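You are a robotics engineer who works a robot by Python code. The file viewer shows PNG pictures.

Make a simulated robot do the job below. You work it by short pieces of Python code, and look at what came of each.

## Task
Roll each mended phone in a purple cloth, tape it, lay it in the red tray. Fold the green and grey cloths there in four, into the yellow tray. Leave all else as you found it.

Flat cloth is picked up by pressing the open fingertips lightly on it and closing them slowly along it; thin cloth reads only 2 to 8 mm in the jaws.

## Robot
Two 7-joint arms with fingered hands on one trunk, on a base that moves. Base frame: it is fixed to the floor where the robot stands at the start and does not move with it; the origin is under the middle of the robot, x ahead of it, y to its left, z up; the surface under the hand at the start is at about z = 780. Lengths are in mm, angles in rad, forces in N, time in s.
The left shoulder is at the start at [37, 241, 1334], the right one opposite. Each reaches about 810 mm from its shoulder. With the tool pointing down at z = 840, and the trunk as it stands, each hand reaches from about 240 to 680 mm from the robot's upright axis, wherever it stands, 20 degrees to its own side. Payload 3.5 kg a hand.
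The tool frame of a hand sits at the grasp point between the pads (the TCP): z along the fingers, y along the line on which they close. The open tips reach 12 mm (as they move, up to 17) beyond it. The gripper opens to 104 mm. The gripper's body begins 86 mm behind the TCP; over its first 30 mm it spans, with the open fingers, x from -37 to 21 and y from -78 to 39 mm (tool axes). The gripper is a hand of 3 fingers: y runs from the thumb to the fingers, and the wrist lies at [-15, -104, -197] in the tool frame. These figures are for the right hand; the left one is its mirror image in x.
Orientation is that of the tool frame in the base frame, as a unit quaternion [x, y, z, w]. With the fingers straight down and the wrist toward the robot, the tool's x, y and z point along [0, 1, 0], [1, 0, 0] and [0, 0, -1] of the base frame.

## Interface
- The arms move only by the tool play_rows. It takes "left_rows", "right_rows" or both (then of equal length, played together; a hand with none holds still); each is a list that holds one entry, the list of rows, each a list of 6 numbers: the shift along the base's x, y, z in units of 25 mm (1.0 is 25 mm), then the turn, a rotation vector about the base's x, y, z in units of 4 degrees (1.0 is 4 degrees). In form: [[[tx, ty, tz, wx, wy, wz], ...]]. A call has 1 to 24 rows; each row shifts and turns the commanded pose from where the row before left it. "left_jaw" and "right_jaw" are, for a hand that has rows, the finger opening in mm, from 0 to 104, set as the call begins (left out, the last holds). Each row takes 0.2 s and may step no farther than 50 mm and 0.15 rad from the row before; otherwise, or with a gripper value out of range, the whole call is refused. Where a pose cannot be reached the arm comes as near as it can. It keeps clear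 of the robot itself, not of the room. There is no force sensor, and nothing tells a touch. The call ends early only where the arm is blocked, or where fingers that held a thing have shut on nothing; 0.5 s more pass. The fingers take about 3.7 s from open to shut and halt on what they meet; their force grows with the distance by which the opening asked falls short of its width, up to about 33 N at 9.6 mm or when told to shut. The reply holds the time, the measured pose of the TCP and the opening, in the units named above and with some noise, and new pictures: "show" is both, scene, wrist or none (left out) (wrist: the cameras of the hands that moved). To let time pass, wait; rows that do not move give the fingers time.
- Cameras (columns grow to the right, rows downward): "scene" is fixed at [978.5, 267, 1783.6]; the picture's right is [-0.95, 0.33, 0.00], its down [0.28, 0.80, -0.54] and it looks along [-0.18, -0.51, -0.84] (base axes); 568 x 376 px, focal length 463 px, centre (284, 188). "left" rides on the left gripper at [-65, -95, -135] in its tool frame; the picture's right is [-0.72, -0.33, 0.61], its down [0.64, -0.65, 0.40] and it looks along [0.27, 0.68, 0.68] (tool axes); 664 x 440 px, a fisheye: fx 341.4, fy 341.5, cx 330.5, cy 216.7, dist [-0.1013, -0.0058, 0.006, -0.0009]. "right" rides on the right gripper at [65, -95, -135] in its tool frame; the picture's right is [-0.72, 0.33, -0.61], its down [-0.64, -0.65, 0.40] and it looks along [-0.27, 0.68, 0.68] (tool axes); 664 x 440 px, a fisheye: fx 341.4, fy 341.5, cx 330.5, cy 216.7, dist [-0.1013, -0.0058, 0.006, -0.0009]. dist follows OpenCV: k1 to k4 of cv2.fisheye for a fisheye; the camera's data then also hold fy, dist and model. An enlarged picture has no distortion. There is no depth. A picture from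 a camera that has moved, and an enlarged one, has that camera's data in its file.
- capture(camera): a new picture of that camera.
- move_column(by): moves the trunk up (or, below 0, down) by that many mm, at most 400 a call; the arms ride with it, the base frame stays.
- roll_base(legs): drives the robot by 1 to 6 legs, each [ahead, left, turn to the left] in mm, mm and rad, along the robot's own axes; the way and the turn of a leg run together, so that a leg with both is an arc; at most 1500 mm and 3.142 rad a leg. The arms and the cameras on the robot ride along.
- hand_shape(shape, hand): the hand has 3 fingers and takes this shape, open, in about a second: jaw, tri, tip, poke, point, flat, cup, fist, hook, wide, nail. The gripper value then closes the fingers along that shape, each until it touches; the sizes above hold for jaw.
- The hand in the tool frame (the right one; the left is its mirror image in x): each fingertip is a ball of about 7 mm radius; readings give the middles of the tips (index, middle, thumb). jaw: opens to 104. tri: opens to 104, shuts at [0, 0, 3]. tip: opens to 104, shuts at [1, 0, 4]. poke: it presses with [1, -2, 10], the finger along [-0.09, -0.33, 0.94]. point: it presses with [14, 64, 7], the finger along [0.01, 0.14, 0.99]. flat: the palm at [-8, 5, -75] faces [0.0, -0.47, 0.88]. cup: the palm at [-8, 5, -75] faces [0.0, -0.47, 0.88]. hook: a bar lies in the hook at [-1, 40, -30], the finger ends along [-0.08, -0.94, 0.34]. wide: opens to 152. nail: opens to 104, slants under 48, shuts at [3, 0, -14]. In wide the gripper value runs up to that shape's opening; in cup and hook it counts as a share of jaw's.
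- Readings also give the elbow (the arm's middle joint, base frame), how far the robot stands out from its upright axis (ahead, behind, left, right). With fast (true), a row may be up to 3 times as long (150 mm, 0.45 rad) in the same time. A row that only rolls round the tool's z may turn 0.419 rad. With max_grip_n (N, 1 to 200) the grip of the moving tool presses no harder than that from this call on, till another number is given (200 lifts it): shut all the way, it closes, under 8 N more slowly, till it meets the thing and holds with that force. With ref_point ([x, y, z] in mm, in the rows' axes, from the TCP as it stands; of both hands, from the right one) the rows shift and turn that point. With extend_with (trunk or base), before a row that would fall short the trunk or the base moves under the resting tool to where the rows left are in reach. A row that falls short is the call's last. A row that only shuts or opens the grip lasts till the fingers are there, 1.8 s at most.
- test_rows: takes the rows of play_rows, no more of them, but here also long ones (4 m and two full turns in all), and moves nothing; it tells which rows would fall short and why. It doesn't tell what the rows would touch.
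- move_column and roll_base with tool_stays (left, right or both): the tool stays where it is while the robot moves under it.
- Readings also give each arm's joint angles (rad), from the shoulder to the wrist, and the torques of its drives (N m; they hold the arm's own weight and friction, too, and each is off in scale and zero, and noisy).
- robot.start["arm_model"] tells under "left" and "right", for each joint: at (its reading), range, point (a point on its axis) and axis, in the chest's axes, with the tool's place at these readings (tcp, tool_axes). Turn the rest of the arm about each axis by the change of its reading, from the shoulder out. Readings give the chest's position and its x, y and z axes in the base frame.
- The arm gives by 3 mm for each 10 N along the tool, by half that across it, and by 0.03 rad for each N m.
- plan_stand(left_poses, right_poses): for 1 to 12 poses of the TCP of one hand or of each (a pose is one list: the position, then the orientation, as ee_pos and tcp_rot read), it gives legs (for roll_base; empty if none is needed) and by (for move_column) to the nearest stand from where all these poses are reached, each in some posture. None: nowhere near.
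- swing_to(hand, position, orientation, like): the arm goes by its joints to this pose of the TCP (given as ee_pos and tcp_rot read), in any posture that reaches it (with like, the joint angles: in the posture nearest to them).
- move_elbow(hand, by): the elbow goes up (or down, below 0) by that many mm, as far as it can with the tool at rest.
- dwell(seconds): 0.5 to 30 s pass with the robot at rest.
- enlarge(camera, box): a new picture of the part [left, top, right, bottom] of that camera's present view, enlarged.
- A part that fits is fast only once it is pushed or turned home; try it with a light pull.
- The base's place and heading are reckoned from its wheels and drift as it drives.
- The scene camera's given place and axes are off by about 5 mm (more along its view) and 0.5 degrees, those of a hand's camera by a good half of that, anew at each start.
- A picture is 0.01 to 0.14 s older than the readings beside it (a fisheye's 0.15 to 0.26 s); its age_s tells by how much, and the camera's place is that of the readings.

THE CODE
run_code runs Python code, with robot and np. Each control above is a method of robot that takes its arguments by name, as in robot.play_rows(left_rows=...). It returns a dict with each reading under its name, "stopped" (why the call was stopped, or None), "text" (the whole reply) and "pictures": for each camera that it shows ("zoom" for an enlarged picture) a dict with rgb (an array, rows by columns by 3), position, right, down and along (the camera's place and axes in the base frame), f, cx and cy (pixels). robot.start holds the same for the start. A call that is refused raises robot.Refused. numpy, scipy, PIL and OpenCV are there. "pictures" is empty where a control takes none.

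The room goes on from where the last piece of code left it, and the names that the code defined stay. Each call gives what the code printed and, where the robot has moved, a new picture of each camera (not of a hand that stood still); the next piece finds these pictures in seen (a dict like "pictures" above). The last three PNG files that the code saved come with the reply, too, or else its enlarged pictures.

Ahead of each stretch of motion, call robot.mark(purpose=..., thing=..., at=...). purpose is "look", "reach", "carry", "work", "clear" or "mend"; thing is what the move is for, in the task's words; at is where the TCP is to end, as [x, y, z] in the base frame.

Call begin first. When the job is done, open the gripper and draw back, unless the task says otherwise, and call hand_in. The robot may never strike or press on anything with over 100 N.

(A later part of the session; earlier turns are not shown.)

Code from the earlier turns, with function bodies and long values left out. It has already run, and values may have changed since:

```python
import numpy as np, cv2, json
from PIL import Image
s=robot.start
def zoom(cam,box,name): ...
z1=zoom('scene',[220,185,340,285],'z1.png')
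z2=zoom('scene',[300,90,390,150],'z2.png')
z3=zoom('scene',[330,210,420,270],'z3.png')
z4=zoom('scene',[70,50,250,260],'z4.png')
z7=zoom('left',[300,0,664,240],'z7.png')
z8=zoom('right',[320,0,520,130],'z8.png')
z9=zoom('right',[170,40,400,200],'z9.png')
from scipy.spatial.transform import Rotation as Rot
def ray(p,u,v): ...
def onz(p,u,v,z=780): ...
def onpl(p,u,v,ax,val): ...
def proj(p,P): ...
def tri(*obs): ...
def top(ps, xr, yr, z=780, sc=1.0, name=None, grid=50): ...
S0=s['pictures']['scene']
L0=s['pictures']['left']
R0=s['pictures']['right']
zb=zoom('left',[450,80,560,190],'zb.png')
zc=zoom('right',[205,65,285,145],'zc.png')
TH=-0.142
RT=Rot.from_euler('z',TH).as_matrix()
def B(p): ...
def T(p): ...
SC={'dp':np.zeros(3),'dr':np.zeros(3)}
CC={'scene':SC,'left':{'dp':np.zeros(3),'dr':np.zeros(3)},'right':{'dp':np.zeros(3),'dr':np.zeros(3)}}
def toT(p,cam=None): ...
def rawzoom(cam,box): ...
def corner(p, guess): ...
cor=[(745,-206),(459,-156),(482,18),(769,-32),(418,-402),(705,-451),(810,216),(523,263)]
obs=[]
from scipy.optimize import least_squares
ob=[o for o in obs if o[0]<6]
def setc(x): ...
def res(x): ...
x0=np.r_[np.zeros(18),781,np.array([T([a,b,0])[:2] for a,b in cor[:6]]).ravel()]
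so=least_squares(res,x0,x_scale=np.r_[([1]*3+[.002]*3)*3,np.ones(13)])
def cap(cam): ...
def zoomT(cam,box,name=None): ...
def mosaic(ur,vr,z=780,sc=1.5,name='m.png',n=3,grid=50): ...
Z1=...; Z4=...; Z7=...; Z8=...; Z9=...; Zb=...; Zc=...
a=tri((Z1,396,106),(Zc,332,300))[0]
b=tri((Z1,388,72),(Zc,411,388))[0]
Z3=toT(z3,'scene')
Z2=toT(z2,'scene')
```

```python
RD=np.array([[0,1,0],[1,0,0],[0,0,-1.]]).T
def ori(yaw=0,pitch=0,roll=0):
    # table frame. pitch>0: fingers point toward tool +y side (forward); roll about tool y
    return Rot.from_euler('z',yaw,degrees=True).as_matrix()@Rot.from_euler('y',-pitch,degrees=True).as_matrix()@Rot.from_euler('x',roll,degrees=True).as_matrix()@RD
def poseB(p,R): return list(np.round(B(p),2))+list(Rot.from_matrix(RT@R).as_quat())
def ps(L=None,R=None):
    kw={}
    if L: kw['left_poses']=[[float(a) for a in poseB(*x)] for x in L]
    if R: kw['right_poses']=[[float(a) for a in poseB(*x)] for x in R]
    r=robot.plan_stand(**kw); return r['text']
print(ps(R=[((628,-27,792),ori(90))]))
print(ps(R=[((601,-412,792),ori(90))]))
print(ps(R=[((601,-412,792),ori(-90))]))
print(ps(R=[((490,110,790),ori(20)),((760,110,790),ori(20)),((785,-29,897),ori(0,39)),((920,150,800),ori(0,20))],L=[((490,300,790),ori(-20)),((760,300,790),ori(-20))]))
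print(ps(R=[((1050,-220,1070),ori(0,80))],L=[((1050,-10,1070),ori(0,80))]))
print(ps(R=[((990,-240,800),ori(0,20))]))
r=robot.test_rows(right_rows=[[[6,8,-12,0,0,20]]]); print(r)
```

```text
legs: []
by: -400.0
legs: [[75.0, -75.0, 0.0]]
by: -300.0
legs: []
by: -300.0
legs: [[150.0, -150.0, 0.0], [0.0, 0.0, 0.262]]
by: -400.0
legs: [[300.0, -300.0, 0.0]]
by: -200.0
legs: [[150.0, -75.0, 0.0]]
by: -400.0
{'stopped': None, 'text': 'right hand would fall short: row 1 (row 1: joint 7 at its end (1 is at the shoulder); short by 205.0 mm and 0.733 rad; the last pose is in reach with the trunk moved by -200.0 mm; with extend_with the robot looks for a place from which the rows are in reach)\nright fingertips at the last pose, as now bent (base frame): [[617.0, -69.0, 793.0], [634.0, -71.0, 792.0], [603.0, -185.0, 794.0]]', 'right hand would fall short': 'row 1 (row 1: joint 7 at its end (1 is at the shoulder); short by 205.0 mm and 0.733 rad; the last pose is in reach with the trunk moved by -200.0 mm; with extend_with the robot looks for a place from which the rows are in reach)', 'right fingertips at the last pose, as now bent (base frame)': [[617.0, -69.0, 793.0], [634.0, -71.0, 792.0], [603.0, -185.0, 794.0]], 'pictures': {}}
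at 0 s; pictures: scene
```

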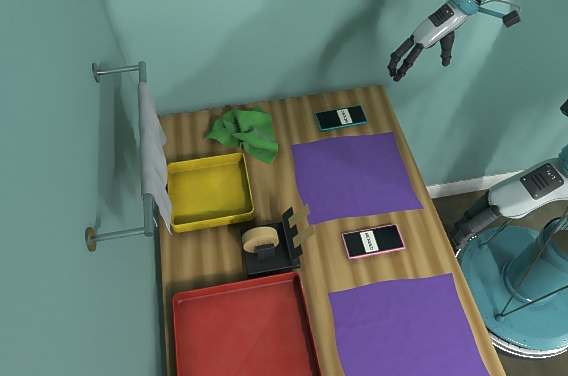

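```python
AM=s['arm_model']
class Arm:
    def __init__(a,h):
        m=AM[h]; a.at=np.array(m['at']);a.rng=np.array(m['range']);a.pt=np.array(m['point']);a.ax=np.array(m['axis']);a.ax/=np.linalg.norm(a.ax,axis=1)[:,None]
        a.tcp=np.array(m['tcp']);M=np.array(m['tool_axes']).T;U,_,Vt=np.linalg.svd(M);a.R=U@Vt
        a.K=[np.array([[0,-w[2],w[1]],[w[2],0,-w[0]],[-w[1],w[0],0]]) for w in a.ax]
    def fk(a,q):
        R=np.eye(3);t=np.zeros(3);P=[];W=[]
        for i in range(7):
            P.append(R@a.pt[i]+t);W.append(R@a.ax[i])
            d=q[i]-a.at[i];K=a.K[i];Ri=np.eye(3)+np.sin(d)*K+(1-np.cos(d))*K@K
            t=t+R@(a.pt[i]-Ri@a.pt[i]);R=R@Ri
        return R@a.tcp+t,R@a.R,np.array(P),np.array(W)
    def ik(a,p,R,q0,it=60):
        q=np.array(q0,float)
        for _ in range(it):
            x,Rc,P,W=a.fk(q);e=np.r_[(p-x)/300,Rot.from_matrix(R@Rc.T).as_rotvec()]
            if np.linalg.norm(e)<1e-4:break
            J=np.r_[np.cross(W,x-P).T/300,W.T];fr=np.ones(7)
            for k in range(3):
                Jf=J*fr;dq=Jf.T@np.linalg.solve(Jf@Jf.T+1e-3*np.eye(6),e)
                bad=((q+dq<a.rng[:,0]+.03)&(dq<0))|((q+dq>a.rng[:,1]-.03)&(dq>0))
                if not (bad&(fr>0)).any():break
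                fr[bad]=0
            q=np.clip(q+dq*min(1,0.4/np.abs(dq).max()),a.rng[:,0]+.03,a.rng[:,1]-.03)
        return q,np.linalg.norm(e)
ARM={h:Arm(h) for h in('left','right')}
def chest(u,v,z,yaw=0,tilt=0.048):
    Rz=Rot.from_euler('z',yaw).as_matrix()
    return np.array([u,v,z])+Rz@[20,0,0],Rz@Rot.from_euler('y',tilt).as_matrix()
rng=np.random.default_rng(0)
def sols(h,ch,p,R,n=40):
    a=ARM[h];c,Rc=ch;pl=Rc.T@(np.array(p)-c);Rl=Rc.T@R;out=[]
    for k in range(n):
        q0=rng.uniform(a.rng[:,0],a.rng[:,1]);q0[0]=rng.uniform(-.3,1.5);q0[1]=rng.uniform(-.3,1.3);q0[2]=rng.uniform(-1.2,1.2)
        q,e=a.ik(pl,Rl,q0,40)
        if e<1e-3:
            el=Rc@a.fk(q)[2][3]+c; mg=np.min(np.minimum(q-a.rng[:,0],a.rng[:,1]-q)); out.append((mg,q,el))
    out.sort(key=lambda x:-x[0]); return out
def show(h,ch,p,R,k=3):
    o=sols(h,ch,p,R); print(h,p,len(o))
    if o:
        for mg,q,el in o[:k]: print('   ',round(mg,2),q.round(2),el.round())
        el=np.array([x[2] for x in o]); print('    elbow v range',el[:,1].min().round(),el[:,1].max().round())
ch=chest(150,150,1134)
show('right',ch,(628,-27,792),ori(90))
show('right',ch,(628,-27,792),ori(-90))
show('left',ch,(628,-27,792),ori(-90))
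show('right',ch,(590,200,792),ori(0))
show('right',ch,(490,110,792),ori(0))
show('right',ch,(490,110,792),ori(30))
show('right',ch,(490,110,792),ori(90))
show('right',ch,(760,110,792),ori(30))
show('right',ch,(785,-29,897),ori(0,39))
```

```text
code10:26: RuntimeWarning: divide by zero encountered in scalar divide
  q=np.clip(q+dq*min(1,0.4/np.abs(dq).max()),a.rng[:,0]+.03,a.rng[:,1]-.03)
right (628, -27, 792) 18
    1.0 [ 1.3   0.77 -1.56  1.42 -1.17  0.98  2.  ] [ 416. -279. 1060.]
    1.0 [ 1.3   0.77 -1.55  1.42 -1.18  0.99  2.  ] [ 416. -279. 1059.]
    0.95 [ 1.21  0.76 -1.4   1.42 -1.27  1.06  2.03] [ 410. -277. 1042.]
    elbow v range -279.0 -162.0
right (628, -27, 792) 2
    0.17 [ 1.47  0.3  -1.84  1.42 -1.92  1.84 -0.4 ] [ 482. -152. 1082.]
    0.11 [ 1.41  0.31 -1.75  1.42 -1.99  1.89 -0.42] [ 479. -155. 1068.]
    elbow v range -155.0 -152.0
left (628, -27, 792) 9
    0.12 [ 1.37 -0.28 -1.74  0.63  2.   -0.84 -0.87] [ 462.  279. 1060.]
    0.1 [ 1.19 -0.3  -1.23  0.63  1.42 -1.02 -0.84] [ 449.  276. 1026.]
    0.08 [ 1.13 -0.33 -1.04  0.63  1.23 -1.09 -0.86] [ 442.  270. 1016.]
    elbow v range 262.0 279.0
right (590, 200, 792) 9
    0.49 [ 1.32  0.09 -1.74  1.69  0.6  -1.49  1.72] [ 478.  -90. 1040.]
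    0.44 [ 1.51  0.04 -1.94  1.69 -2.38  1.36 -1.25] [ 490.  -76. 1091.]
    0.38 [ 1.39  0.08 -1.81  1.69 -2.48  1.45 -1.36] [ 484.  -86. 1059.]
    elbow v range -90.0 15.0
right (490, 110, 792) 8
    0.27 [ 0.04 -0.05 -0.74  2.24 -0.46 -1.73  0.53] [210. -56. 833.]
    0.27 [ 1.41  0.32 -1.96  2.24 -2.59  1.65 -1.09] [ 476. -160. 1062.]
    0.18 [-0.1  -0.22 -0.63  2.24 -0.58 -1.61  0.32] [170.  -7. 842.]
    elbow v range -181.0 25.0
right (490, 110, 792) 6
    0.23 [ 0.15  0.16 -0.67  2.29  0.07 -1.62  0.23] [ 243. -122.  836.]
    0.23 [ 0.73  0.55 -1.26  2.29  0.33 -1.48  0.93] [ 367. -225.  928.]
    0.23 [ 0.91  0.59 -1.44  2.29  0.37 -1.42  1.08] [ 395. -233.  961.]
    elbow v range -233.0 3.0
right (490, 110, 792) 9
    0.5 [ 0.56  0.46 -0.8   2.01  1.08 -1.42 -0.53] [ 345. -205.  899.]
    0.5 [ 1.2   0.68 -1.59  2.01  1.33 -0.83 -0.29] [ 421. -258. 1031.]
    0.46 [ 0.46  0.35 -0.66  2.01  1.   -1.55 -0.61] [ 326. -178.  877.]
    elbow v range -258.0 -70.0
right (760, 110, 792) 18
    0.66 [ 1.26  0.26 -1.43  1.09  1.   -0.84  0.41] [ 471. -140. 1032.]
    0.66 [ 1.26  0.26 -1.43  1.09  1.   -0.84  0.41] [ 471. -140. 1032.]
    0.65 [ 1.2   0.25 -1.31  1.09  0.93 -0.89  0.36] [ 466. -137. 1018.]
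    elbow v range -140.0 4.0
right (785, -29, 897) 18
    0.78 [ 0.66  0.48 -0.71  1.73 -0.21 -0.92  0.95] [ 366. -213.  919.]
    0.78 [ 0.93  0.66 -1.13  1.73 -0.18 -0.98  1.32] [ 395. -254.  981.]
    0.78 [ 0.83  0.61 -0.97  1.73 -0.19 -0.96  1.19] [ 385. -243.  958.]
    elbow v range -254.0 7.0
at 0 s; pictures: none, as the robot has not moved
```

```python
print('rug',onz(Z7,305,596,0),onz(Z7,352,598,0))
print('blue table',onz(Z7,223,504),onz(Z7,372,468))
for chs in (chest(140,130,1134),chest(170,130,1134),chest(170,130,1084)):
  print(chs[0])
  for h,p,R in [('right',(628,-27,792),ori(90)),('right',(585,203,792),ori(0)),('right',(495,100,792),ori(20)),('left',(495,305,792),ori(-20)),('right',(760,100,792),ori(20)),('left',(760,305,792),ori(-20)),('right',(785,-29,897),ori(0,39)),('right',(885,170,800),ori(0,10)),('left',(885,170,800),ori(0,10))]:
    o=[x for x in sols(h,chs,p,R,24) if x[1][5]<0]
    print(h,p,(round(o[0][0],2),o[0][1].round(2),o[0][2].round()) if o else None)
```

```text
rug [-122.2027 1550.0061    0.    ] [-111.341  1153.2427    0.    ]
blue table [ 462.6953 1222.4864  780.    ] [453.1971 359.91   780.    ]
[ 160.  130. 1134.]
right (628, -27, 792) (np.float64(0.7), array([ 0.94,  0.6 , -0.93,  1.37,  1.55, -1.31, -1.05]), array([ 395., -261.,  983.]))
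right (585, 203, 792) (np.float64(0.43), array([ 1.24,  0.03, -1.65,  1.59,  0.55, -1.53,  1.63]), array([ 460.,  -89., 1020.]))
right (495, 100, 792) (np.float64(0.29), array([ 0.59,  0.4 , -1.12,  2.22,  0.18, -1.63,  0.91]), array([ 338., -205.,  893.]))
left (495, 305, 792) (np.float64(0.11), array([ 0.45,  0.94, -0.9 ,  2.4 ,  0.42, -1.3 ,  0.85]), array([273., 602., 960.]))
right (760, 100, 792) (np.float64(0.58), array([ 1.42,  0.18, -1.75,  1.03,  1.06, -0.76,  0.78]), array([ 475., -137., 1069.]))
left (760, 305, 792) (np.float64(0.93), array([ 1.16,  0.53, -1.25,  1.22,  0.95, -0.89,  0.38]), array([ 429.,  499., 1019.]))
right (785, -29, 897) (np.float64(0.84), array([ 0.96,  0.59, -1.15,  1.67, -0.19, -0.99,  1.32]), array([ 397., -256.,  981.]))
right (885, 170, 800) None
left (885, 170, 800) None
[ 190.  130. 1134.]
right (628, -27, 792) (np.float64(0.72), array([ 0.87,  0.67, -0.91,  1.54,  1.53, -1.29, -0.97]), array([ 406., -280.,  976.]))
right (585, 203, 792) (np.float64(0.18), array([ 0.44, -0.22, -0.89,  1.69, -0.33, -1.69,  0.82]), array([338., -23., 873.]))
right (495, 100, 792) (np.float64(0.06), array([-0.22, -0.34, -0.5 ,  2.31, -0.39, -1.52, -0.18]), array([160.,   4., 857.]))
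left (495, 305, 792) None
right (760, 100, 792) (np.float64(0.67), array([ 1.33,  0.27, -1.61,  1.24,  0.86, -0.9 ,  0.86]), array([ 496., -163., 1048.]))
left (760, 305, 792) (np.float64(0.76), array([ 0.75,  0.35, -0.55,  1.41,  0.56, -1.23,  0.11]), array([415., 461., 929.]))
right (785, -29, 897) (np.float64(0.7), array([ 0.96,  0.66, -1.21,  1.81, -0.2 , -1.08,  1.38]), array([ 419., -273.,  986.]))
right (885, 170, 800) None
left (885, 170, 800) None
[ 190.  130. 1084.]
right (628, -27, 792) (np.float64(0.47), array([ 0.81,  0.58, -0.63,  1.61,  1.41, -1.54, -0.9 ]), array([ 408., -261.,  910.]))
right (585, 203, 792) (np.float64(0.3), array([ 1.28,  0.03, -1.57,  1.76,  0.59, -1.71,  1.66]), array([495., -91., 983.]))
right (495, 100, 792) (np.float64(0.12), array([ 0.  , -0.22, -0.61,  2.39, -0.34, -1.81,  0.01]), array([220., -28., 792.]))
left (495, 305, 792) None
right (760, 100, 792) (np.float64(0.64), array([ 1.15,  0.24, -1.13,  1.32,  0.68, -1.2 ,  0.62]), array([ 482., -157.,  958.]))
left (760, 305, 792) (np.float64(1.03), array([ 1.3 ,  0.67, -1.4 ,  1.48,  1.  , -0.95,  0.56]), array([ 454.,  535., 1009.]))
right (785, -29, 897) (np.float64(0.63), array([ 0.75,  0.5 , -0.76,  1.88, -0.14, -1.11,  0.93]), array([ 402., -237.,  886.]))
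right (885, 170, 800) None
left (885, 170, 800) (np.float64(0.28), array([ 1.42, -0.12, -1.57,  0.43,  0.87, -0.76,  0.86]), array([ 500.,  306., 1025.]))
at 0 s; pictures: none, as the robot has not moved
```

```python
from scipy.interpolate import PchipInterpolator
from scipy.spatial.transform import Slerp
ODO={'R':np.eye(3),'t':np.zeros(3)}   # true table = R@(nominal table)+t
def W(p): return T(p)@ODO['R'].T+ODO['t']        # reported base -> table
def Wi(p): return B((np.asarray(p,float)-ODO['t'])@ODO['R'])
def WR(R): return ODO['R']@RT.T@R
def WRi(R): return RT@ODO['R'].T@R
def toT(p,cam=None):
    q=dict(p)
    M=np.stack([p['right'],p['down'],p['along']],1); U,_,Vt=np.linalg.svd(M); M=U@Vt
    pos=np.array(p['position'],float); c=CC[cam]; pos=pos+M@c['dp']; M=M@Rot.from_rotvec(c['dr']).as_matrix()
    if cam=='scene': q['position']=T(pos); M=RT.T@M
    else: q['position']=W(pos); M=WR(M)
    q['right'],q['down'],q['along']=M[:,0],M[:,1],M[:,2]; q['cam']=cam; q['raw']=p
    return q
def poseB(p,R): return [float(a) for a in list(Wi(p))+list(Rot.from_matrix(WRi(R)).as_quat())]
ST=dict(s); CMD={}; TIPS=[]
HN={'L':'left','R':'right'}
def meas(h):
    n=HN[h]; return W(ST[n+'_ee_pos']),WR(Rot.from_quat(ST[n+'_tcp_rot']).as_matrix())
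def tips(h):
    p,R=meas(h); return np.array(ST[HN[h]+'_fingertips'])@R.T+p
def ypr(R):
    e=Rot.from_matrix(R@RD.T).as_euler('ZYX',degrees=True); return np.array([e[0],-e[1],e[2]]).round(1)
def upd(r,sync=False,hs='LR'):
    ST.update({k:v for k,v in r.items() if k!='pictures'})
    if sync:
        for h in 'LR': CMD[h]=(np.array(ST[HN[h]+'_ee_pos'],float),Rot.from_quat(ST[HN[h]+'_tcp_rot']).as_matrix())
    if r.get('stopped'): print('STOPPED:',r['stopped']); print(r['text'][:600])
    for h in hs:
        n=HN[h];p,R=meas(h)
        TIPS.append((h,ST[n+'_shape'],ST[n+'_finger_gap'],ST[n+'_fingertips']))
        print(h,p.round(1),ypr(R),'err',(p-W(CMD[h][0])).round(1),'gap',ST[n+'_finger_gap'],'tipz',(tips(h)[:,2]-7).round(1),'elb',W(ST[n+'_elbow']).round(),'q',np.round(ST[n+'_joint angles'],2))
    return r
def cmd(h): return W(CMD[h][0]),WR(CMD[h][1])
def mkrows(way,step=35,rstep=0.11,n=None,ease=True):
    K=max(len(w) for w in way.values()); P={};RR={}
    for h,w in way.items():
        p0,R0=cmd(h); ps_=[p0];rs=[R0]
        w=list(w)+[w[-1]]*(K-len(w))
        for x in w:
            ps_.append(np.array(x[0],float) if x[0] is not None else ps_[-1]); rs.append(x[1] if len(x)>1 and x[1] is not None else rs[-1])
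        P[h]=np.array(ps_);RR[h]=Rot.from_matrix(np.array(rs))
    seg=np.array([max(max(np.linalg.norm(P[h][i+1]-P[h][i])/step,(RR[h][i+1]*RR[h][i].inv()).magnitude()/rstep,1e-3) for h in way) for i in range(K)])
    t=np.r_[0,np.cumsum(seg)]
    N=n or max(1,int(np.ceil(t[-1]+(1.5 if ease and t[-1]>1.5 else 0))))
    w=np.ones(N)
    if ease and N>=4: w[0]=.5;w[-1]=.35;w[-2]=.75
    ts=np.r_[0,np.cumsum(w)]/w.sum()*t[-1]; ts[-1]=t[-1]; ts=np.minimum(ts,t[-1])
    out={};fin={}
    for h in way:
        pp=PchipInterpolator(t,P[h])(ts) if K>1 else P[h][0]+np.outer(ts/t[-1],P[h][1]-P[h][0])
        rr=Slerp(t,RR[h])(ts).as_matrix(); pb=Wi(pp); rb=[WRi(x) for x in rr]
        out[h]=[[float(a) for a in np.r_[(pb[i+1]-pb[i])/25,np.degrees(Rot.from_matrix(rb[i+1]@rb[i].T).as_rotvec())/4]] for i in range(N)]
        fin[h]=[(pb[i+1],rb[i+1]) for i in range(N)]
    return out,fin,N
def go(L=None,R=None,jl=None,jr=None,step=35,rstep=0.11,n=None,ease=True,hold=0,pre=0,test=False,**kw):
    way={h:w for h,w in(('L',L),('R',R)) if w}
    rows,fin,N=mkrows(way,step,rstep,n,ease)
    for h in way:
        rows[h]=[[0.]*6]*pre+rows[h]+[[0.]*6]*hold; fin[h]=[CMD[h]]*pre+fin[h]+[fin[h][-1]]*hold
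    N+=hold+pre
    if test:
        k=int(np.ceil(N/24)); a={}
        for h in way:
            f=[CMD[h]]+fin[h][k-1::k]+([fin[h][-1]] if N%k else [])
            a[HN[h]+'_rows']=[[[float(x) for x in np.r_[(f[i+1][0]-f[i][0])/25,np.degrees(Rot.from_matrix(f[i+1][1]@f[i][1].T).as_rotvec())/4]] for i in range(len(f)-1)]]
        t_=robot.test_rows(**a)['text']; print(N,'rows:','\n'.join(l for l in t_.split('\n') if 'fingertips' not in l)); return 'would fall short' not in t_
    for i in range(0,N,24):
        a={HN[h]+'_rows':[rows[h][i:i+24]] for h in way}
        if jl is not None: a['left_jaw']=jl
        if jr is not None: a['right_jaw']=jr
        r=robot.play_rows(**a,**kw)
        if r.get('stopped'):
            upd(r,True,''.join(way)); return False
        for h in way: CMD[h]=fin[h][min(i+24,N)-1]
    upd(r,False,''.join(way)); return True
def mark(purpose,thing,at): robot.mark(purpose=purpose,thing=thing,at=[float(a) for a in Wi(at)])
def base():
    x,y,a=ST['robot x, y, heading']; p=W([x,y,0]); return p[0],p[1],a-TH+np.arctan2(ODO['R'][1,0],ODO['R'][0,0])
def drive(u,v,hd=0,**kw):
    a,b,c=base(); d=Rot.from_euler('z',-c).apply([u-a,v-b,0])[:2]; w=hd-c
    if abs(w)>1e-4: d=np.linalg.solve(np.array([[np.sin(w),-(1-np.cos(w))],[1-np.cos(w),np.sin(w)]])/w,d)
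    r=robot.roll_base(legs=[[float(d[0]),float(d[1]),float(w)]],**kw); upd(r,True); print('base',np.round(base(),3),'chest',W(ST['chest position']).round(),ST['chest axes'][0]); return r
def column(by,**kw):
    r=robot.move_column(by=by,**kw); upd(r,True); print('chest',W(ST['chest position']).round(),ST['chest axes'][0],ST['trunk travel left (down, up)']); return r
upd(s,True)
mark('reach','pink mended phone',(583,-157,1096))
r=drive(120,170,0); print(r['text'])
```

```text
L [ 568.6  150.1 1177.9] [ 8.3 -0.   0. ] err [0. 0. 0.] gap 103.5 tipz [1168.1 1167.5 1168.2] elb [ 280.  298. 1223.] q [ 1.17  0.11 -0.72  1.46  0.39 -1.76  0.7 ]
R [ 504.8 -258.  1095.7] [ 8.3 -0.   0. ] err [0. 0. 0.] gap 103.5 tipz [1085.7 1084.6 1086.5] elb [ 209. -457. 1185.] q [ 0.51  0.96 -0.32  2.1  -2.35  1.48 -2.54]
L [ 707.7  231.2 1177.6] [-0.4 -0.   0. ] err [0. 0. 0.] gap 103.5 tipz [1167.8 1167.2 1167.9] elb [ 443.  419. 1223.] q [ 1.17  0.11 -0.72  1.46  0.39 -1.76  0.7 ]
R [ 584.  -162.7 1095.7] [-0.4 -0.   0. ] err [0. 0. 0.] gap 103.5 tipz [1085.7 1084.6 1086.5] elb [ 261. -316. 1185.] q [ 0.51  0.96 -0.32  2.1  -2.35  1.48 -2.54]
base [122.171 167.88   -0.003] chest [ 140.  167. 1334.] [0.9877, -0.1484, -0.0482]
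clock: 2.0
left_ee_pos: [733.3, 128.7, 1177.6]
left_tcp_rot: [0.758, 0.653, 0.0, 0.0]
left_finger_gap: 103.5
left_shape: jaw
left_fingertips: [[-6.4, 58.6, 2.8], [11.3, 59.2, 3.4], [0.6, -58.8, 2.7]]
left_joint angles: [1.173, 0.108, -0.716, 1.456, 0.389, -1.756, 0.703]
left_joint torques: [11.97, -1.08, 5.16, 2.32, -0.52, 0.38, 0.0]
left_elbow: [498.0, 352.0, 1223.0]
right_ee_pos: [555.1, -243.7, 1095.7]
right_tcp_rot: [0.758, 0.653, 0.0, 0.0]
right_finger_gap: 103.5
right_shape: jaw
right_fingertips: [[6.3, 58.5, 3.0], [-11.4, 58.7, 4.1], [0.6, -58.8, 2.2]]
right_joint angles: [0.513, 0.96, -0.321, 2.098, -2.351, 1.485, -2.536]
right_joint torques: [8.3, 5.4, 4.72, 1.8, -0.42, -0.38, 0.07]
right_elbow: [214.0, -350.0, 1185.0]
trunk travel left (down, up): [-429.0, 325.0]
robot x, y, heading: [144.7, 148.9, -0.145]
stands out: [660.0, 240.0, 320.0, 560.0]
chest position: [162.7, 145.7, 1334.5]
chest axes: [[0.9877, -0.1484, -0.0482], [0.1486, 0.9889, -0.0004], [0.0477, -0.0068, 0.9988]]
at 2 s; pictures: scene, right, left
```

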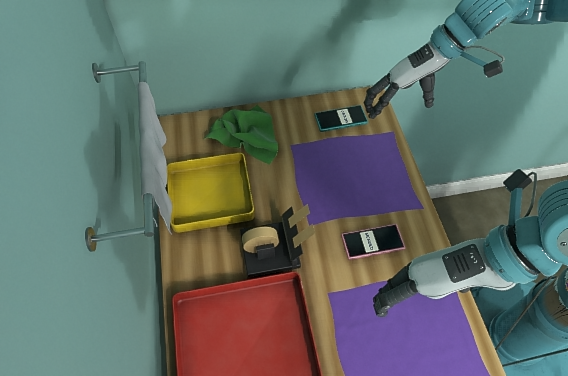

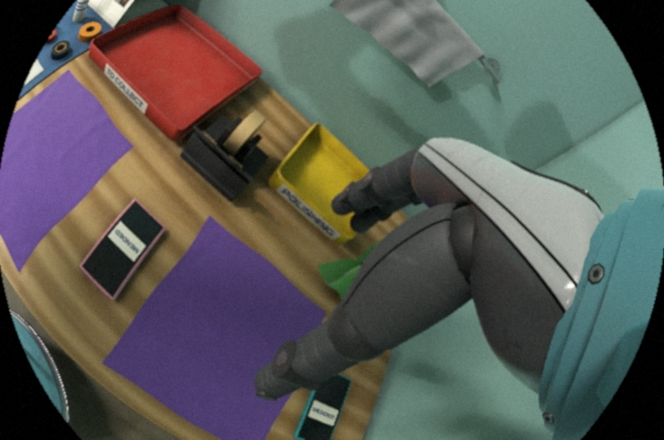

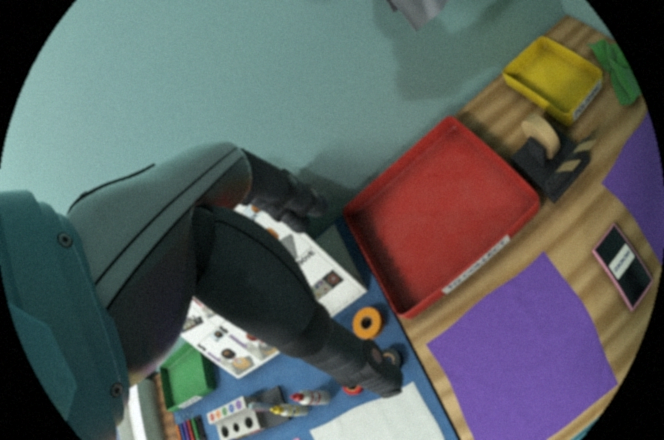

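```python
def swing(h,p,R,like=None):
    q=poseB(p,R); kw={'like':[float(x) for x in like]} if like is not None else {}
    r=robot.swing_to(hand=HN[h],position=q[:3],orientation=q[3:],**kw); upd(r,True); return r
pl=cap('left'); top(pl,(400,1200),(200,1300),sc=0.9,name='t1.png')
o=[x for x in sols('right',chest(122,168,1334),(628,-27,1070),ori(90),30) if x[1][5]<0]
for x in o[:5]: print(x)
mark('reach','pink mended phone',(628,-27,1070))
swing('R',(628,-27,1070),ori(90),like=[0.94,0.6,-0.93,1.45,1.55,-1.31,-1.05])
```

```text
(np.float64(0.7401962621948319), array([ 1.3018,  0.7452, -1.2687,  1.3482,  1.8892, -1.2669, -1.0869]), array([ 392.9533, -256.8789, 1266.2795]))
(np.float64(0.6715989135707408), array([ 1.2189,  0.721 , -1.1251,  1.3482,  1.7999, -1.3355, -1.0669]), array([ 391.2509, -252.1504, 1249.6037]))
(np.float64(0.6459762748698952), array([ 1.1901,  0.7099, -1.0739,  1.3482,  1.7677, -1.3612, -1.0613]), array([ 390.6997, -249.9544, 1243.6071]))
(np.float64(0.6151850785347928), array([ 1.1572,  0.6954, -1.0139,  1.3483,  1.7297, -1.3919, -1.0556]), array([ 390.0849, -247.0341, 1236.5675]))
(np.float64(0.5211378596820604), array([ 1.0676,  0.6426, -0.8414,  1.3482,  1.6169, -1.486 , -1.0459]), array([ 388.6429, -236.1447, 1216.2275]))
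L [ 707.7  231.1 1177.7] [-0.4 -0.   0. ] err [0. 0. 0.] gap 103.5 tipz [1167.9 1167.3 1168. ] elb [ 443.  419. 1223.] q [ 1.17  0.11 -0.72  1.46  0.39 -1.75  0.7 ]
R [ 628.1  -26.2 1070.3] [89.9  0.1  0. ] err [0. 0. 0.] gap 103.8 tipz [1060.4 1059.3 1061. ] elb [ 388. -238. 1223.] q [ 1.1   0.64 -0.89  1.33  1.64 -1.46 -1.05]
at 7 s; pictures: scene, right, t1.png
```

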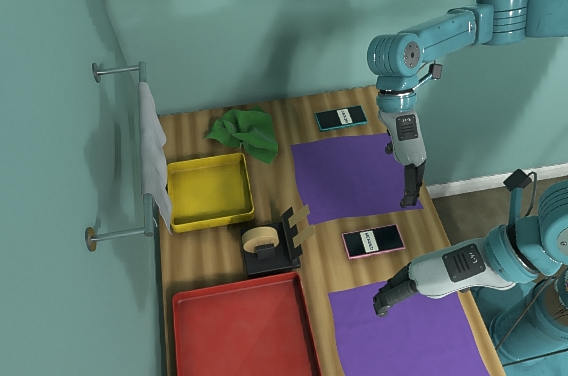

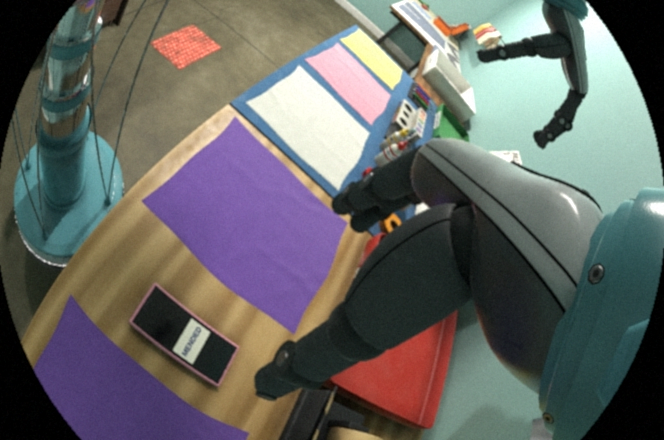

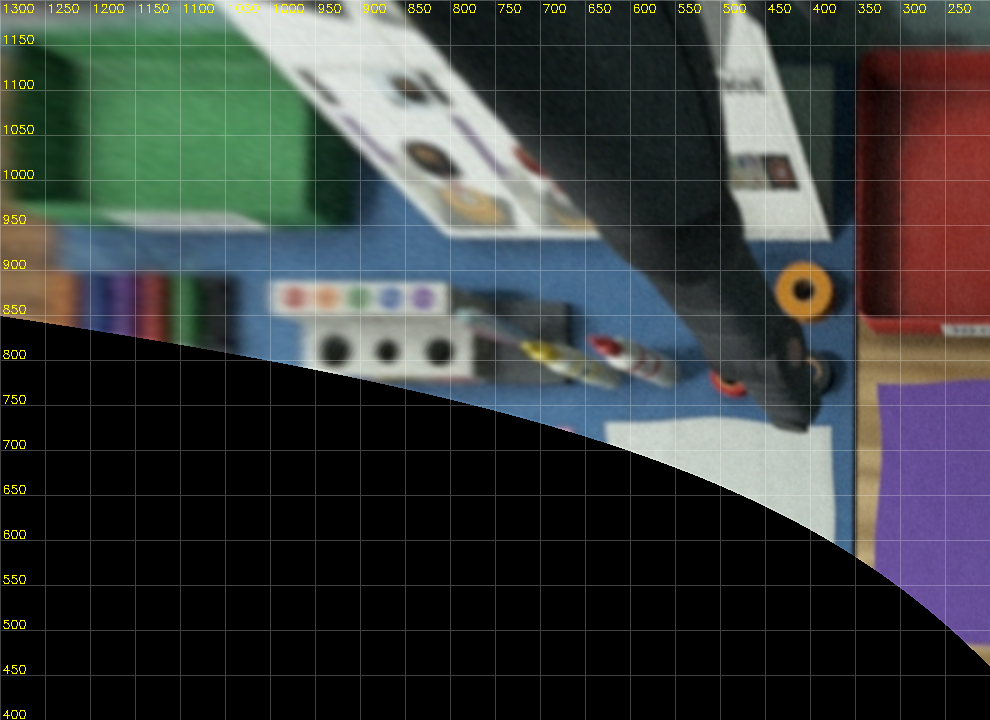

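```python
LM={i:np.r_[so.x[19+2*i:21+2*i],781] for i in range(6)}; LM[6]=np.array([772,325,781.]); LM[7]=np.array([480,334,781.])
OBS=[(i,cam,z,c,0) for i,cam,z,c in ob]
def seecorners(cam,stand,ids=range(8),rad=14):
    P0=cap(cam);h,w=P0['rgb'].shape[:2]
    for i in ids:
        uv=proj(P0,LM[i])
        if not(20<uv[0]<w-20 and 20<uv[1]<h-20): continue
        z=rawzoom(cam,[uv[0]-20,uv[1]-20,uv[0]+20,uv[1]+20]); Z=toT(z,cam); g=proj(Z,LM[i])
        circ=proj(Z,LM[i]+rad*np.array([[np.cos(a),np.sin(a),0] for a in np.linspace(0,6.28,30)]))
        mk=np.zeros(z['rgb'].shape[:2],np.uint8); cv2.fillPoly(mk,[circ.astype(np.int32)],1); zz=dict(z); zz['rgb']=z['rgb']*mk[...,None]
        try: c=corner(zz,g)
        except Exception: continue
        d=onz(Z,*c,781)-LM[i]; ok=np.linalg.norm(d)<rad-3
        print(cam,i,d.round(1),ok)
        if ok: OBS.append((i,cam,z,c,stand))
seecorners('right',1); seecorners('left',1)
mark('reach','pink mended phone',(628,-27,880))
column(-190)
seecorners('right',1); seecorners('left',1)
```

```text
right 1 [-0.1  0.1  0. ] True
right 2 [-0.3  1.8  0. ] True
right 3 [1.4 0.2 0. ] True
right 6 [1.2 2.7 0. ] True
right 7 [-0.7  4.3  0. ] True
left 0 [ 1.8 -0.3  0. ] True
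left 2 [ 1.5 -0.7  0. ] True
left 3 [ 2.3 -0.4  0. ] True
left 6 [1.2 0.4 0. ] True
L [707.2 230.8 988.8] [-0.4  0.2 -0.1] err [0. 0. 0.] gap 103.5 tipz [979.2 978.5 978.9] elb [469. 389. 985.] q [ 1.13 -0.   -0.53  1.7   0.16 -1.96  0.57]
R [628.3 -27.1 881.1] [90.   0.  -0.2] err [0. 0. 0.] gap 103.8 tipz [871.1 870.1 871.9] elb [ 404. -243.  986.] q [ 1.    0.64 -0.6   1.6   1.5  -1.6  -0.92]
chest [ 188.  167. 1145.] [0.9725, -0.1464, -0.1814] [-239.0, 515.0]
right 1 [ 0.9 -2.2  0. ] True
right 2 [ 0.4 -1.4  0. ] True
right 7 [ 0. -1.  0.] True
left 0 [ 0.2 -0.1  0. ] True
left 3 [ 0.9 -1.   0. ] True
left 6 [ 0.4 -0.3  0. ] True
at 10 s; pictures: scene, right, left, 075_zoom.png, 076_zoom.png, 077_zoom.png
```

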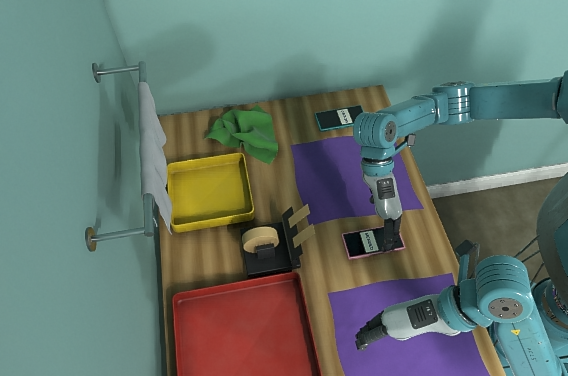

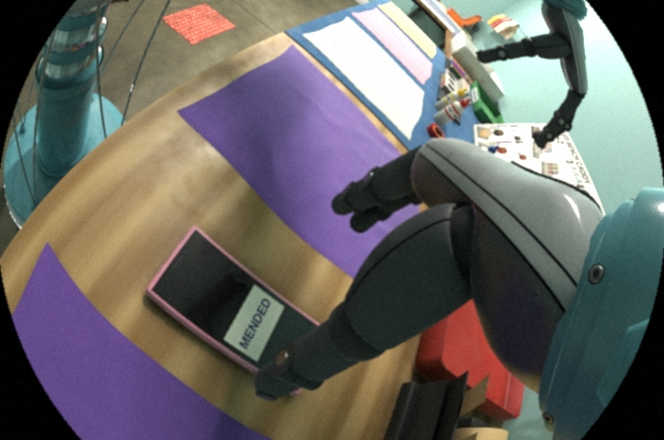

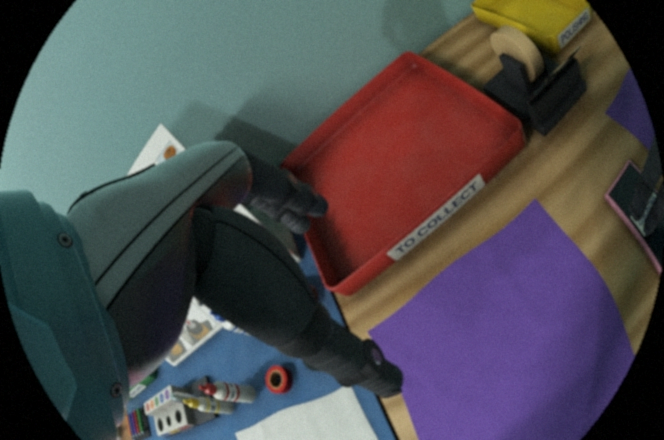

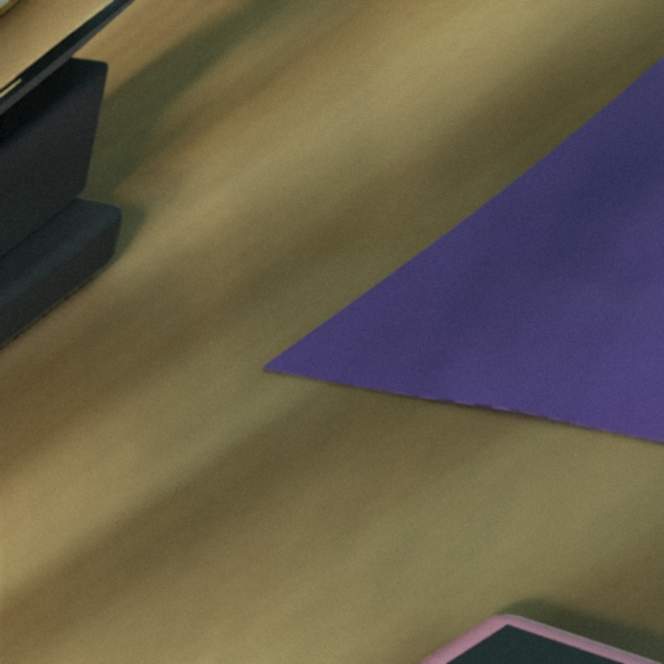

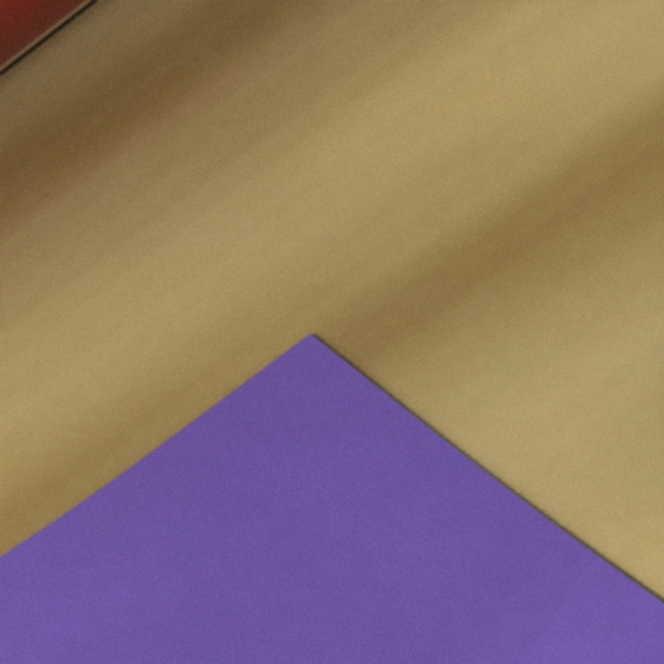

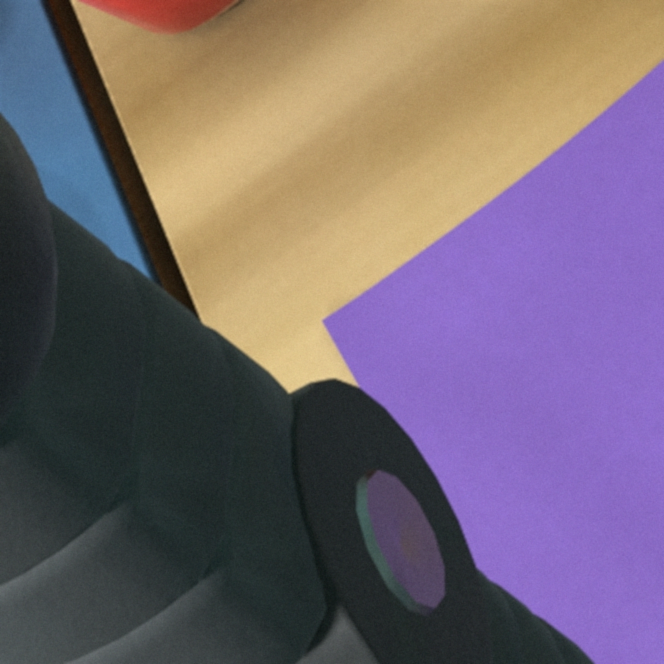

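```python
def setodo(o):
    R=Rot.from_euler('z',o[2]).as_matrix(); c=np.array([620,0,0.]); ODO['R']=R; ODO['t']=c-R@c+np.array([o[0],o[1],0])
def res(x):
    setc(x); r=[]
    for i,cam,z,c,st in OBS:
        setodo(x[35:38] if st else [0,0,0])
        P=onz(toT(z,cam),*c,x[18]); r+=list((P[:2]-x[19+2*i:21+2*i])/0.6)
    r+=list(x[0:3]/[5,5,8])+list(x[3:6]/0.008)
    for j in (6,12): r+=list(x[j:j+3]/2.5)+list(x[j+3:j+6]/0.0045)
    r.append((x[18]-781)/5); r+=list(x[35:38]/[3,3,.005])
    return np.array(r)
x0=np.r_[so.x,LM[6][:2],LM[7][:2],0,0,0]
s2=least_squares(res,x0,x_scale=np.r_[([1]*3+[.002]*3)*3,np.ones(19),.002],loss='soft_l1'); res(s2.x); setodo(s2.x[35:38])
print(CC,s2.x[18],s2.x[19:35].reshape(-1,2),s2.x[35:],np.abs(s2.fun).max())
LM={i:np.r_[s2.x[19+2*i:21+2*i],s2.x[18]] for i in range(8)}
def curchest(): return W(ST['chest position']),WR(np.array(ST['chest axes']).T)
def best(h,p,R,ch=None,n=24,sign=-1):
    o=[x for x in sols(HN[h],ch or curchest(),p,R,n) if x[1][5]*sign>0]
    print(h,p,ypr(R),(round(o[0][0],2),o[0][1].round(2),o[0][2].round()) if o else None); return o
for yw in (0,20,45,90):
    best('R',(495,105,792),ori(yw)); best('L',(495,305,792),ori(-yw))
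best('R',(590,205,792),ori(0));best('R',(785,-29,897),ori(0,39));best('L',(885,170,800),ori(0,10));best('R',(885,170,800),ori(0,15))
Z3=toT(z3,'scene');print([onz(Z3,*p,789)[:2].round(1) for p in [(74,149),(420,87),(474,236),(120,302)]])
top(cap('right'),(520,740),(-120,120),z=789,sc=3,name='t1.png',grid=20);
```

```text
{'scene': {'dp': array([-1.9153,  5.6504, -9.699 ]), 'dr': array([0.001 , 0.0029, 0.0071])}, 'left': {'dp': array([-4.1873,  0.1672, -0.8503]), 'dr': array([ 0.0006,  0.0027, -0.0005])}, 'right': {'dp': array([0.4862, 1.255 , 1.2388]), 'dr': array([-0.0003,  0.0001, -0.003 ])}} 776.5354784198803 [[ 769.814   -98.3608]
 [ 475.4905  -88.6647]
 [ 473.1896   87.0774]
 [ 768.1839   76.5381]
 [ 470.2948 -342.5776]
 [ 764.4053 -352.0795]
 [ 774.8298  331.6119]
 [ 478.8117  341.8326]] [-0.4059  1.6186  0.0003] 2.209772033592756
R (495, 105, 792) [ 0. -0.  0.] (np.float64(0.21), array([ 1.17,  0.47, -1.67,  2.3 ,  0.3 , -1.79,  1.72]), array([ 438., -186.,  983.]))
L (495, 305, 792) [ 0. -0.  0.] (np.float64(0.07), array([ 0.78,  0.76, -1.28,  2.45,  0.15, -1.7 ,  1.39]), array([351., 594., 949.]))
R (495, 105, 792) [20. -0.  0.] (np.float64(0.17), array([ 0.46,  0.43, -0.94,  2.34,  0.08, -1.63,  0.72]), array([ 299., -178.,  873.]))
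L (495, 305, 792) [-20.  -0.   0.] (np.float64(0.06), array([ 0.96,  0.92, -1.44,  2.45,  0.29, -1.34,  1.2 ]), array([357., 631., 999.]))
R (495, 105, 792) [45. -0.  0.] (np.float64(0.2), array([ 0.63,  0.62, -1.  ,  2.31,  0.47, -1.33,  0.46]), array([ 332., -230.,  915.]))
L (495, 305, 792) [-45.  -0.   0.] None
R (495, 105, 792) [90. -0.  0.] (np.float64(0.45), array([ 0.96,  0.71, -1.18,  2.06,  1.24, -1.08, -0.43]), array([ 386., -250.,  974.]))
L (495, 305, 792) [-90.  -0.   0.] (np.float64(0.41), array([ 0.95,  0.96, -1.16,  2.11,  1.41, -1.  , -0.62]), array([ 353.,  640., 1009.]))
R (590, 205, 792) [ 0. -0.  0.] (np.float64(0.26), array([ 0.55, -0.14, -0.84,  1.77, -0.3 , -1.67,  0.77]), array([330., -11., 872.]))
R (785, -29, 897) [ 0. 39.  0.] (np.float64(0.72), array([ 0.79,  0.59, -0.79,  1.8 , -0.21, -0.92,  1.06]), array([ 372., -225.,  939.]))
L (885, 170, 800) [ 0. 10.  0.] None
R (885, 170, 800) [ 0. 15.  0.] None
[array([700.8, -55.9]), array([561.9, -55.2]), array([562.6,   9.4]), array([700.7,   8.9])]
at 10 s; pictures: t1.png
```

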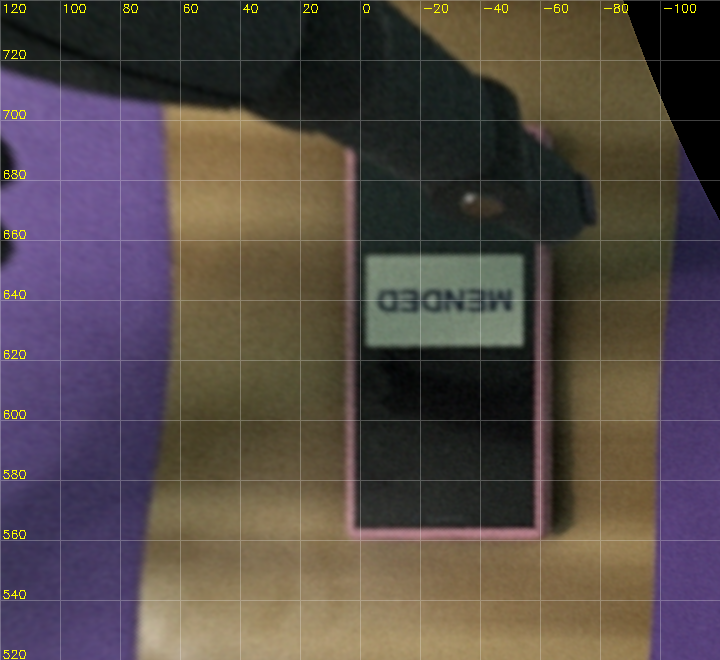

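```python
mark('reach','pink mended phone',(629,-26,795))
kw=dict(R=[((629,-26,797),ori(90))],L=[((560,375,890),ori(-20))])
if go(test=True,**kw): go(jr=86,jl=30,**kw)
print(ST['right_fingertips'],ST['left_fingertips'],ST['right_joint torques'])
```

```text
8 rows: every row is in reach
L [560.8 374.9 888.6] [-20.    0.    0.3] err [ 0.8 -0.1 -1.4] gap 29.1 tipz [877.8 877.  878.3] elb [315. 606. 938.] q [ 0.54  0.75 -0.36  2.4   0.71 -1.63  0.5 ]
R [628.9 -25.3 796. ] [90.   0.  -0.1] err [-0.1  0.7 -1. ] gap 87.3 tipz [784.7 785.5 786.2] elb [ 386. -233.  958.] q [ 0.87  0.61 -0.64  1.49  1.42 -1.46 -1.09]
[[5.9, 50.3, 4.3], [-11.0, 50.0, 3.5], [-0.1, -50.9, 2.8]] [[-6.6, 21.9, 3.8], [11.6, 22.2, 4.7], [-0.2, -22.4, 3.3]] [11.3, 2.15, 4.52, 2.95, 0.44, 0.18, 0.13]
at 12 s; pictures: scene, right, left
```

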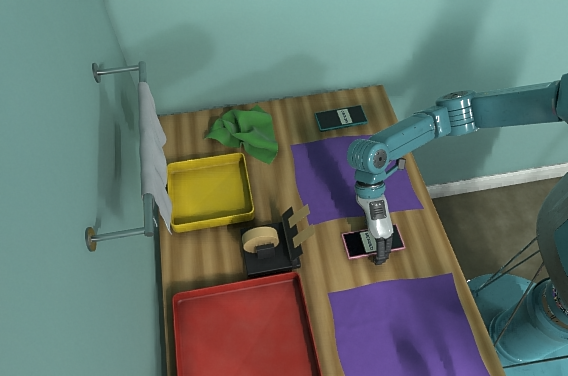

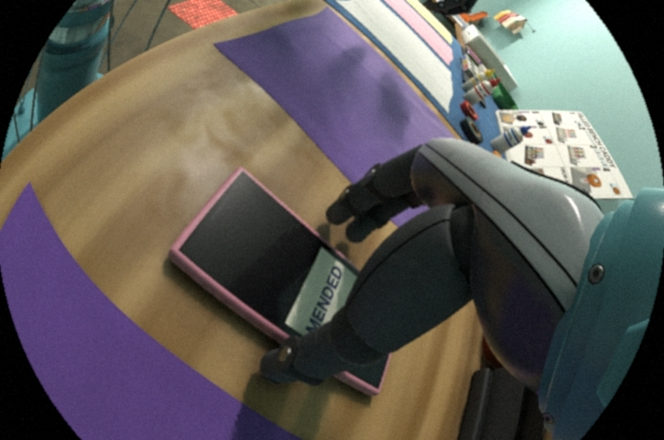

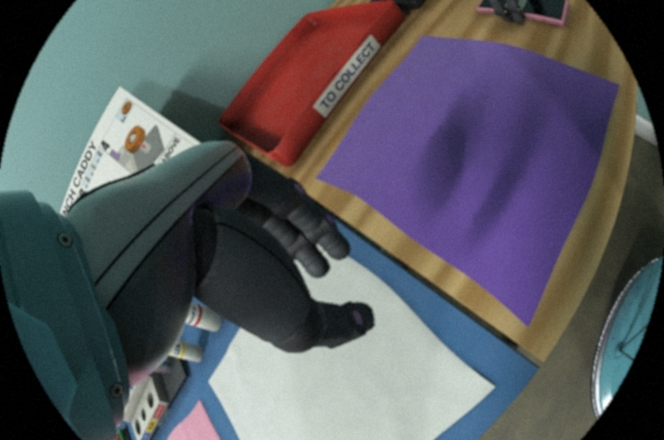

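```python
seecorners('right',1); seecorners('left',1)
s2=least_squares(res,s2.x,x_scale=np.r_[([1]*3+[.002]*3)*3,np.ones(19),.002],loss='soft_l1'); res(s2.x); setodo(s2.x[35:38])
print(CC,s2.x[18],s2.x[19:35].reshape(-1,2),s2.x[35:],np.abs(s2.fun).max())
LM={i:np.r_[s2.x[19+2*i:21+2*i],s2.x[18]] for i in range(8)}
p=zoomT('right',[220,160,400,400]); im=p['rgb'].copy()
for t in tips('R'):
    c=proj(p,t); cv2.circle(im,tuple(int(a) for a in c),int(7*p['f']/((t-p['position'])@p['along'])),(255,255,0),1)
Image.fromarray(im).save('t1.png')
```

```text
right 1 [ 2.6 -1.8  4.5] True
right 2 [ 2.2 -3.1  4.5] True
left 2 [ 3.9 -1.3  4.5] True
left 3 [-0.8  1.1  4.5] True
left 6 [-0.4 -2.9  4.5] True
left 7 [ 3.5 -2.9  4.5] True
{'scene': {'dp': array([ 0.6141,  4.6888, -0.9164]), 'dr': array([0.002 , 0.0035, 0.0073])}, 'left': {'dp': array([-0.9825,  0.4016, -1.5106]), 'dr': array([ 0.0022,  0.0015, -0.0009])}, 'right': {'dp': array([ 0.2565, -0.6343,  1.944 ]), 'dr': array([-0.0033, -0.0001, -0.0042])}} 779.9857111536936 [[ 766.8655  -99.1285]
 [ 475.3411  -89.3935]
 [ 473.4769   84.5017]
 [ 765.2792   73.9723]
 [ 470.0767 -341.1884]
 [ 761.571  -350.7071]
 [ 772.3719  325.9509]
 [ 479.9814  336.1909]] [-1.1005  0.4824 -0.0014] 6.1992284464392355
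at 12 s; pictures: t1.png
```

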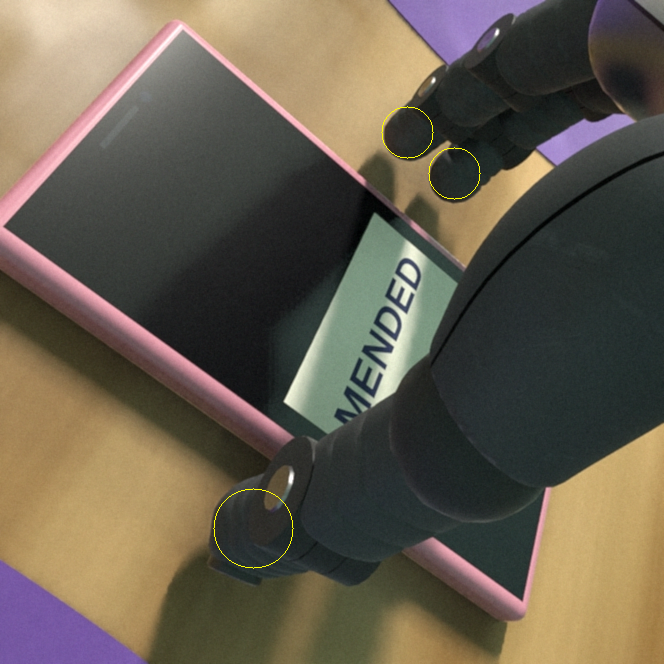

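```python
mark('reach','pink mended phone',(629,-26,791))
go(R=[((629,-26.5,791.3),ori(90))],n=2); print(ST['right_fingertips'],ST['right_joint torques'])
go(R=[(None,None)],n=1,jr=50,max_grip_n=14); print(ST['right_fingertips'],ST['right_joint torques'])
def hz(h,name,box=None):
    box=box or ([200,140,420,400] if h=='R' else [244,140,464,400]); return zoomT(HN[h],box,name)
hz('R','t1.png');
```

```text
R [629.  -25.7 791.9] [89.9  0.2  0.4] err [0.  0.8 0.6] gap 87.3 tipz [780.8 781.5 781.9] elb [ 386. -231.  957.] q [ 0.87  0.6  -0.64  1.46  1.42 -1.46 -1.1 ]
[[5.9, 50.3, 4.3], [-11.0, 50.0, 3.5], [-0.1, -50.9, 2.8]] [9.93, 2.28, 4.12, 2.3, 0.26, 0.21, 0.06]
R [629.  -26.  791.7] [89.9  0.2  0.4] err [-0.   0.5  0.4] gap 61.8 tipz [781.3 781.6 781.4] elb [ 385. -232.  957.] q [ 0.87  0.6  -0.64  1.47  1.42 -1.46 -1.1 ]
[[5.7, 37.1, 3.6], [-11.0, 38.2, 3.2], [-0.2, -40.5, 3.2]] [9.92, 1.83, 4.08, 2.02, 0.11, 0.13, 0.0]
at 14 s; pictures: scene, right, t1.png
```

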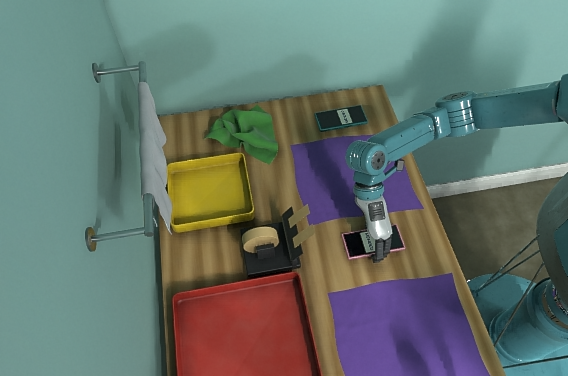

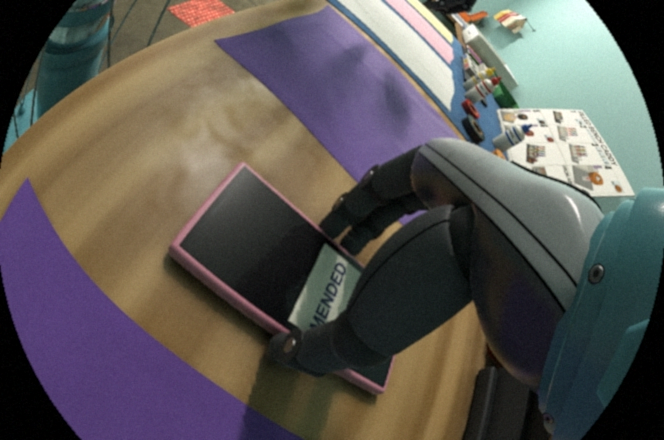

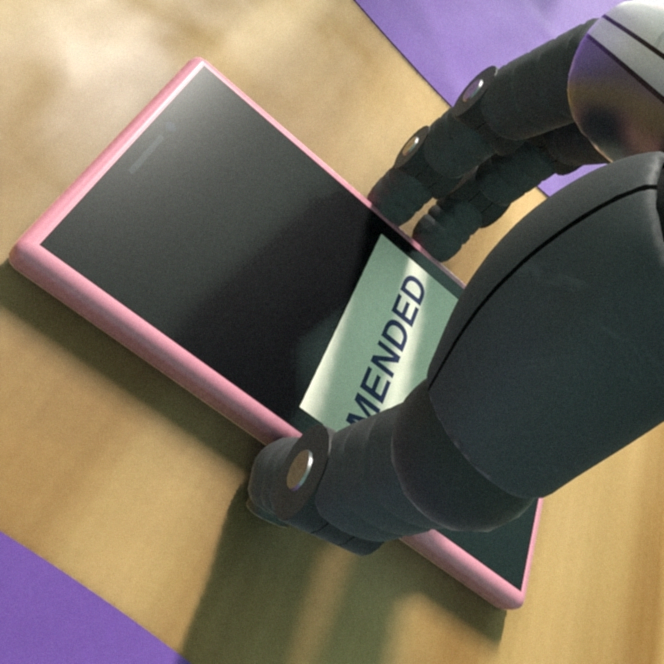

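```python
mark('carry','pink mended phone',(597,206,806))
kw=dict(R=[((629,-24,815),ori(90)),((615,90,835),ori(48)),((598,200,820),ori(3)),((597,206,806),ori(0))],step=30,rstep=0.1)
if go(test=True,**kw): go(**kw)
print(ST['right_fingertips'],ST['right_joint torques'])
top([cap('right')],(440,800),(50,360),z=803,sc=2,name='t1.png');top([cap('left')],(440,800),(50,360),z=803,sc=2,name='t2.png');
```

```text
19 rows: every row is in reach
R [597.7 206.6 805.1] [ 0.2 -0.   0.3] err [ 0.7  0.6 -0.9] gap 62.1 tipz [794.5 794.2 794.8] elb [382. -44. 898.] q [ 0.76 -0.02 -1.01  1.76 -0.06 -1.73  0.99]
[[5.7, 37.1, 3.6], [-10.8, 37.3, 3.8], [-0.1, -41.1, 3.3]] [9.29, -5.05, 2.6, 4.02, -0.67, 0.52, 0.07]
at 18 s; pictures: scene, right, t1.png, t2.png
```

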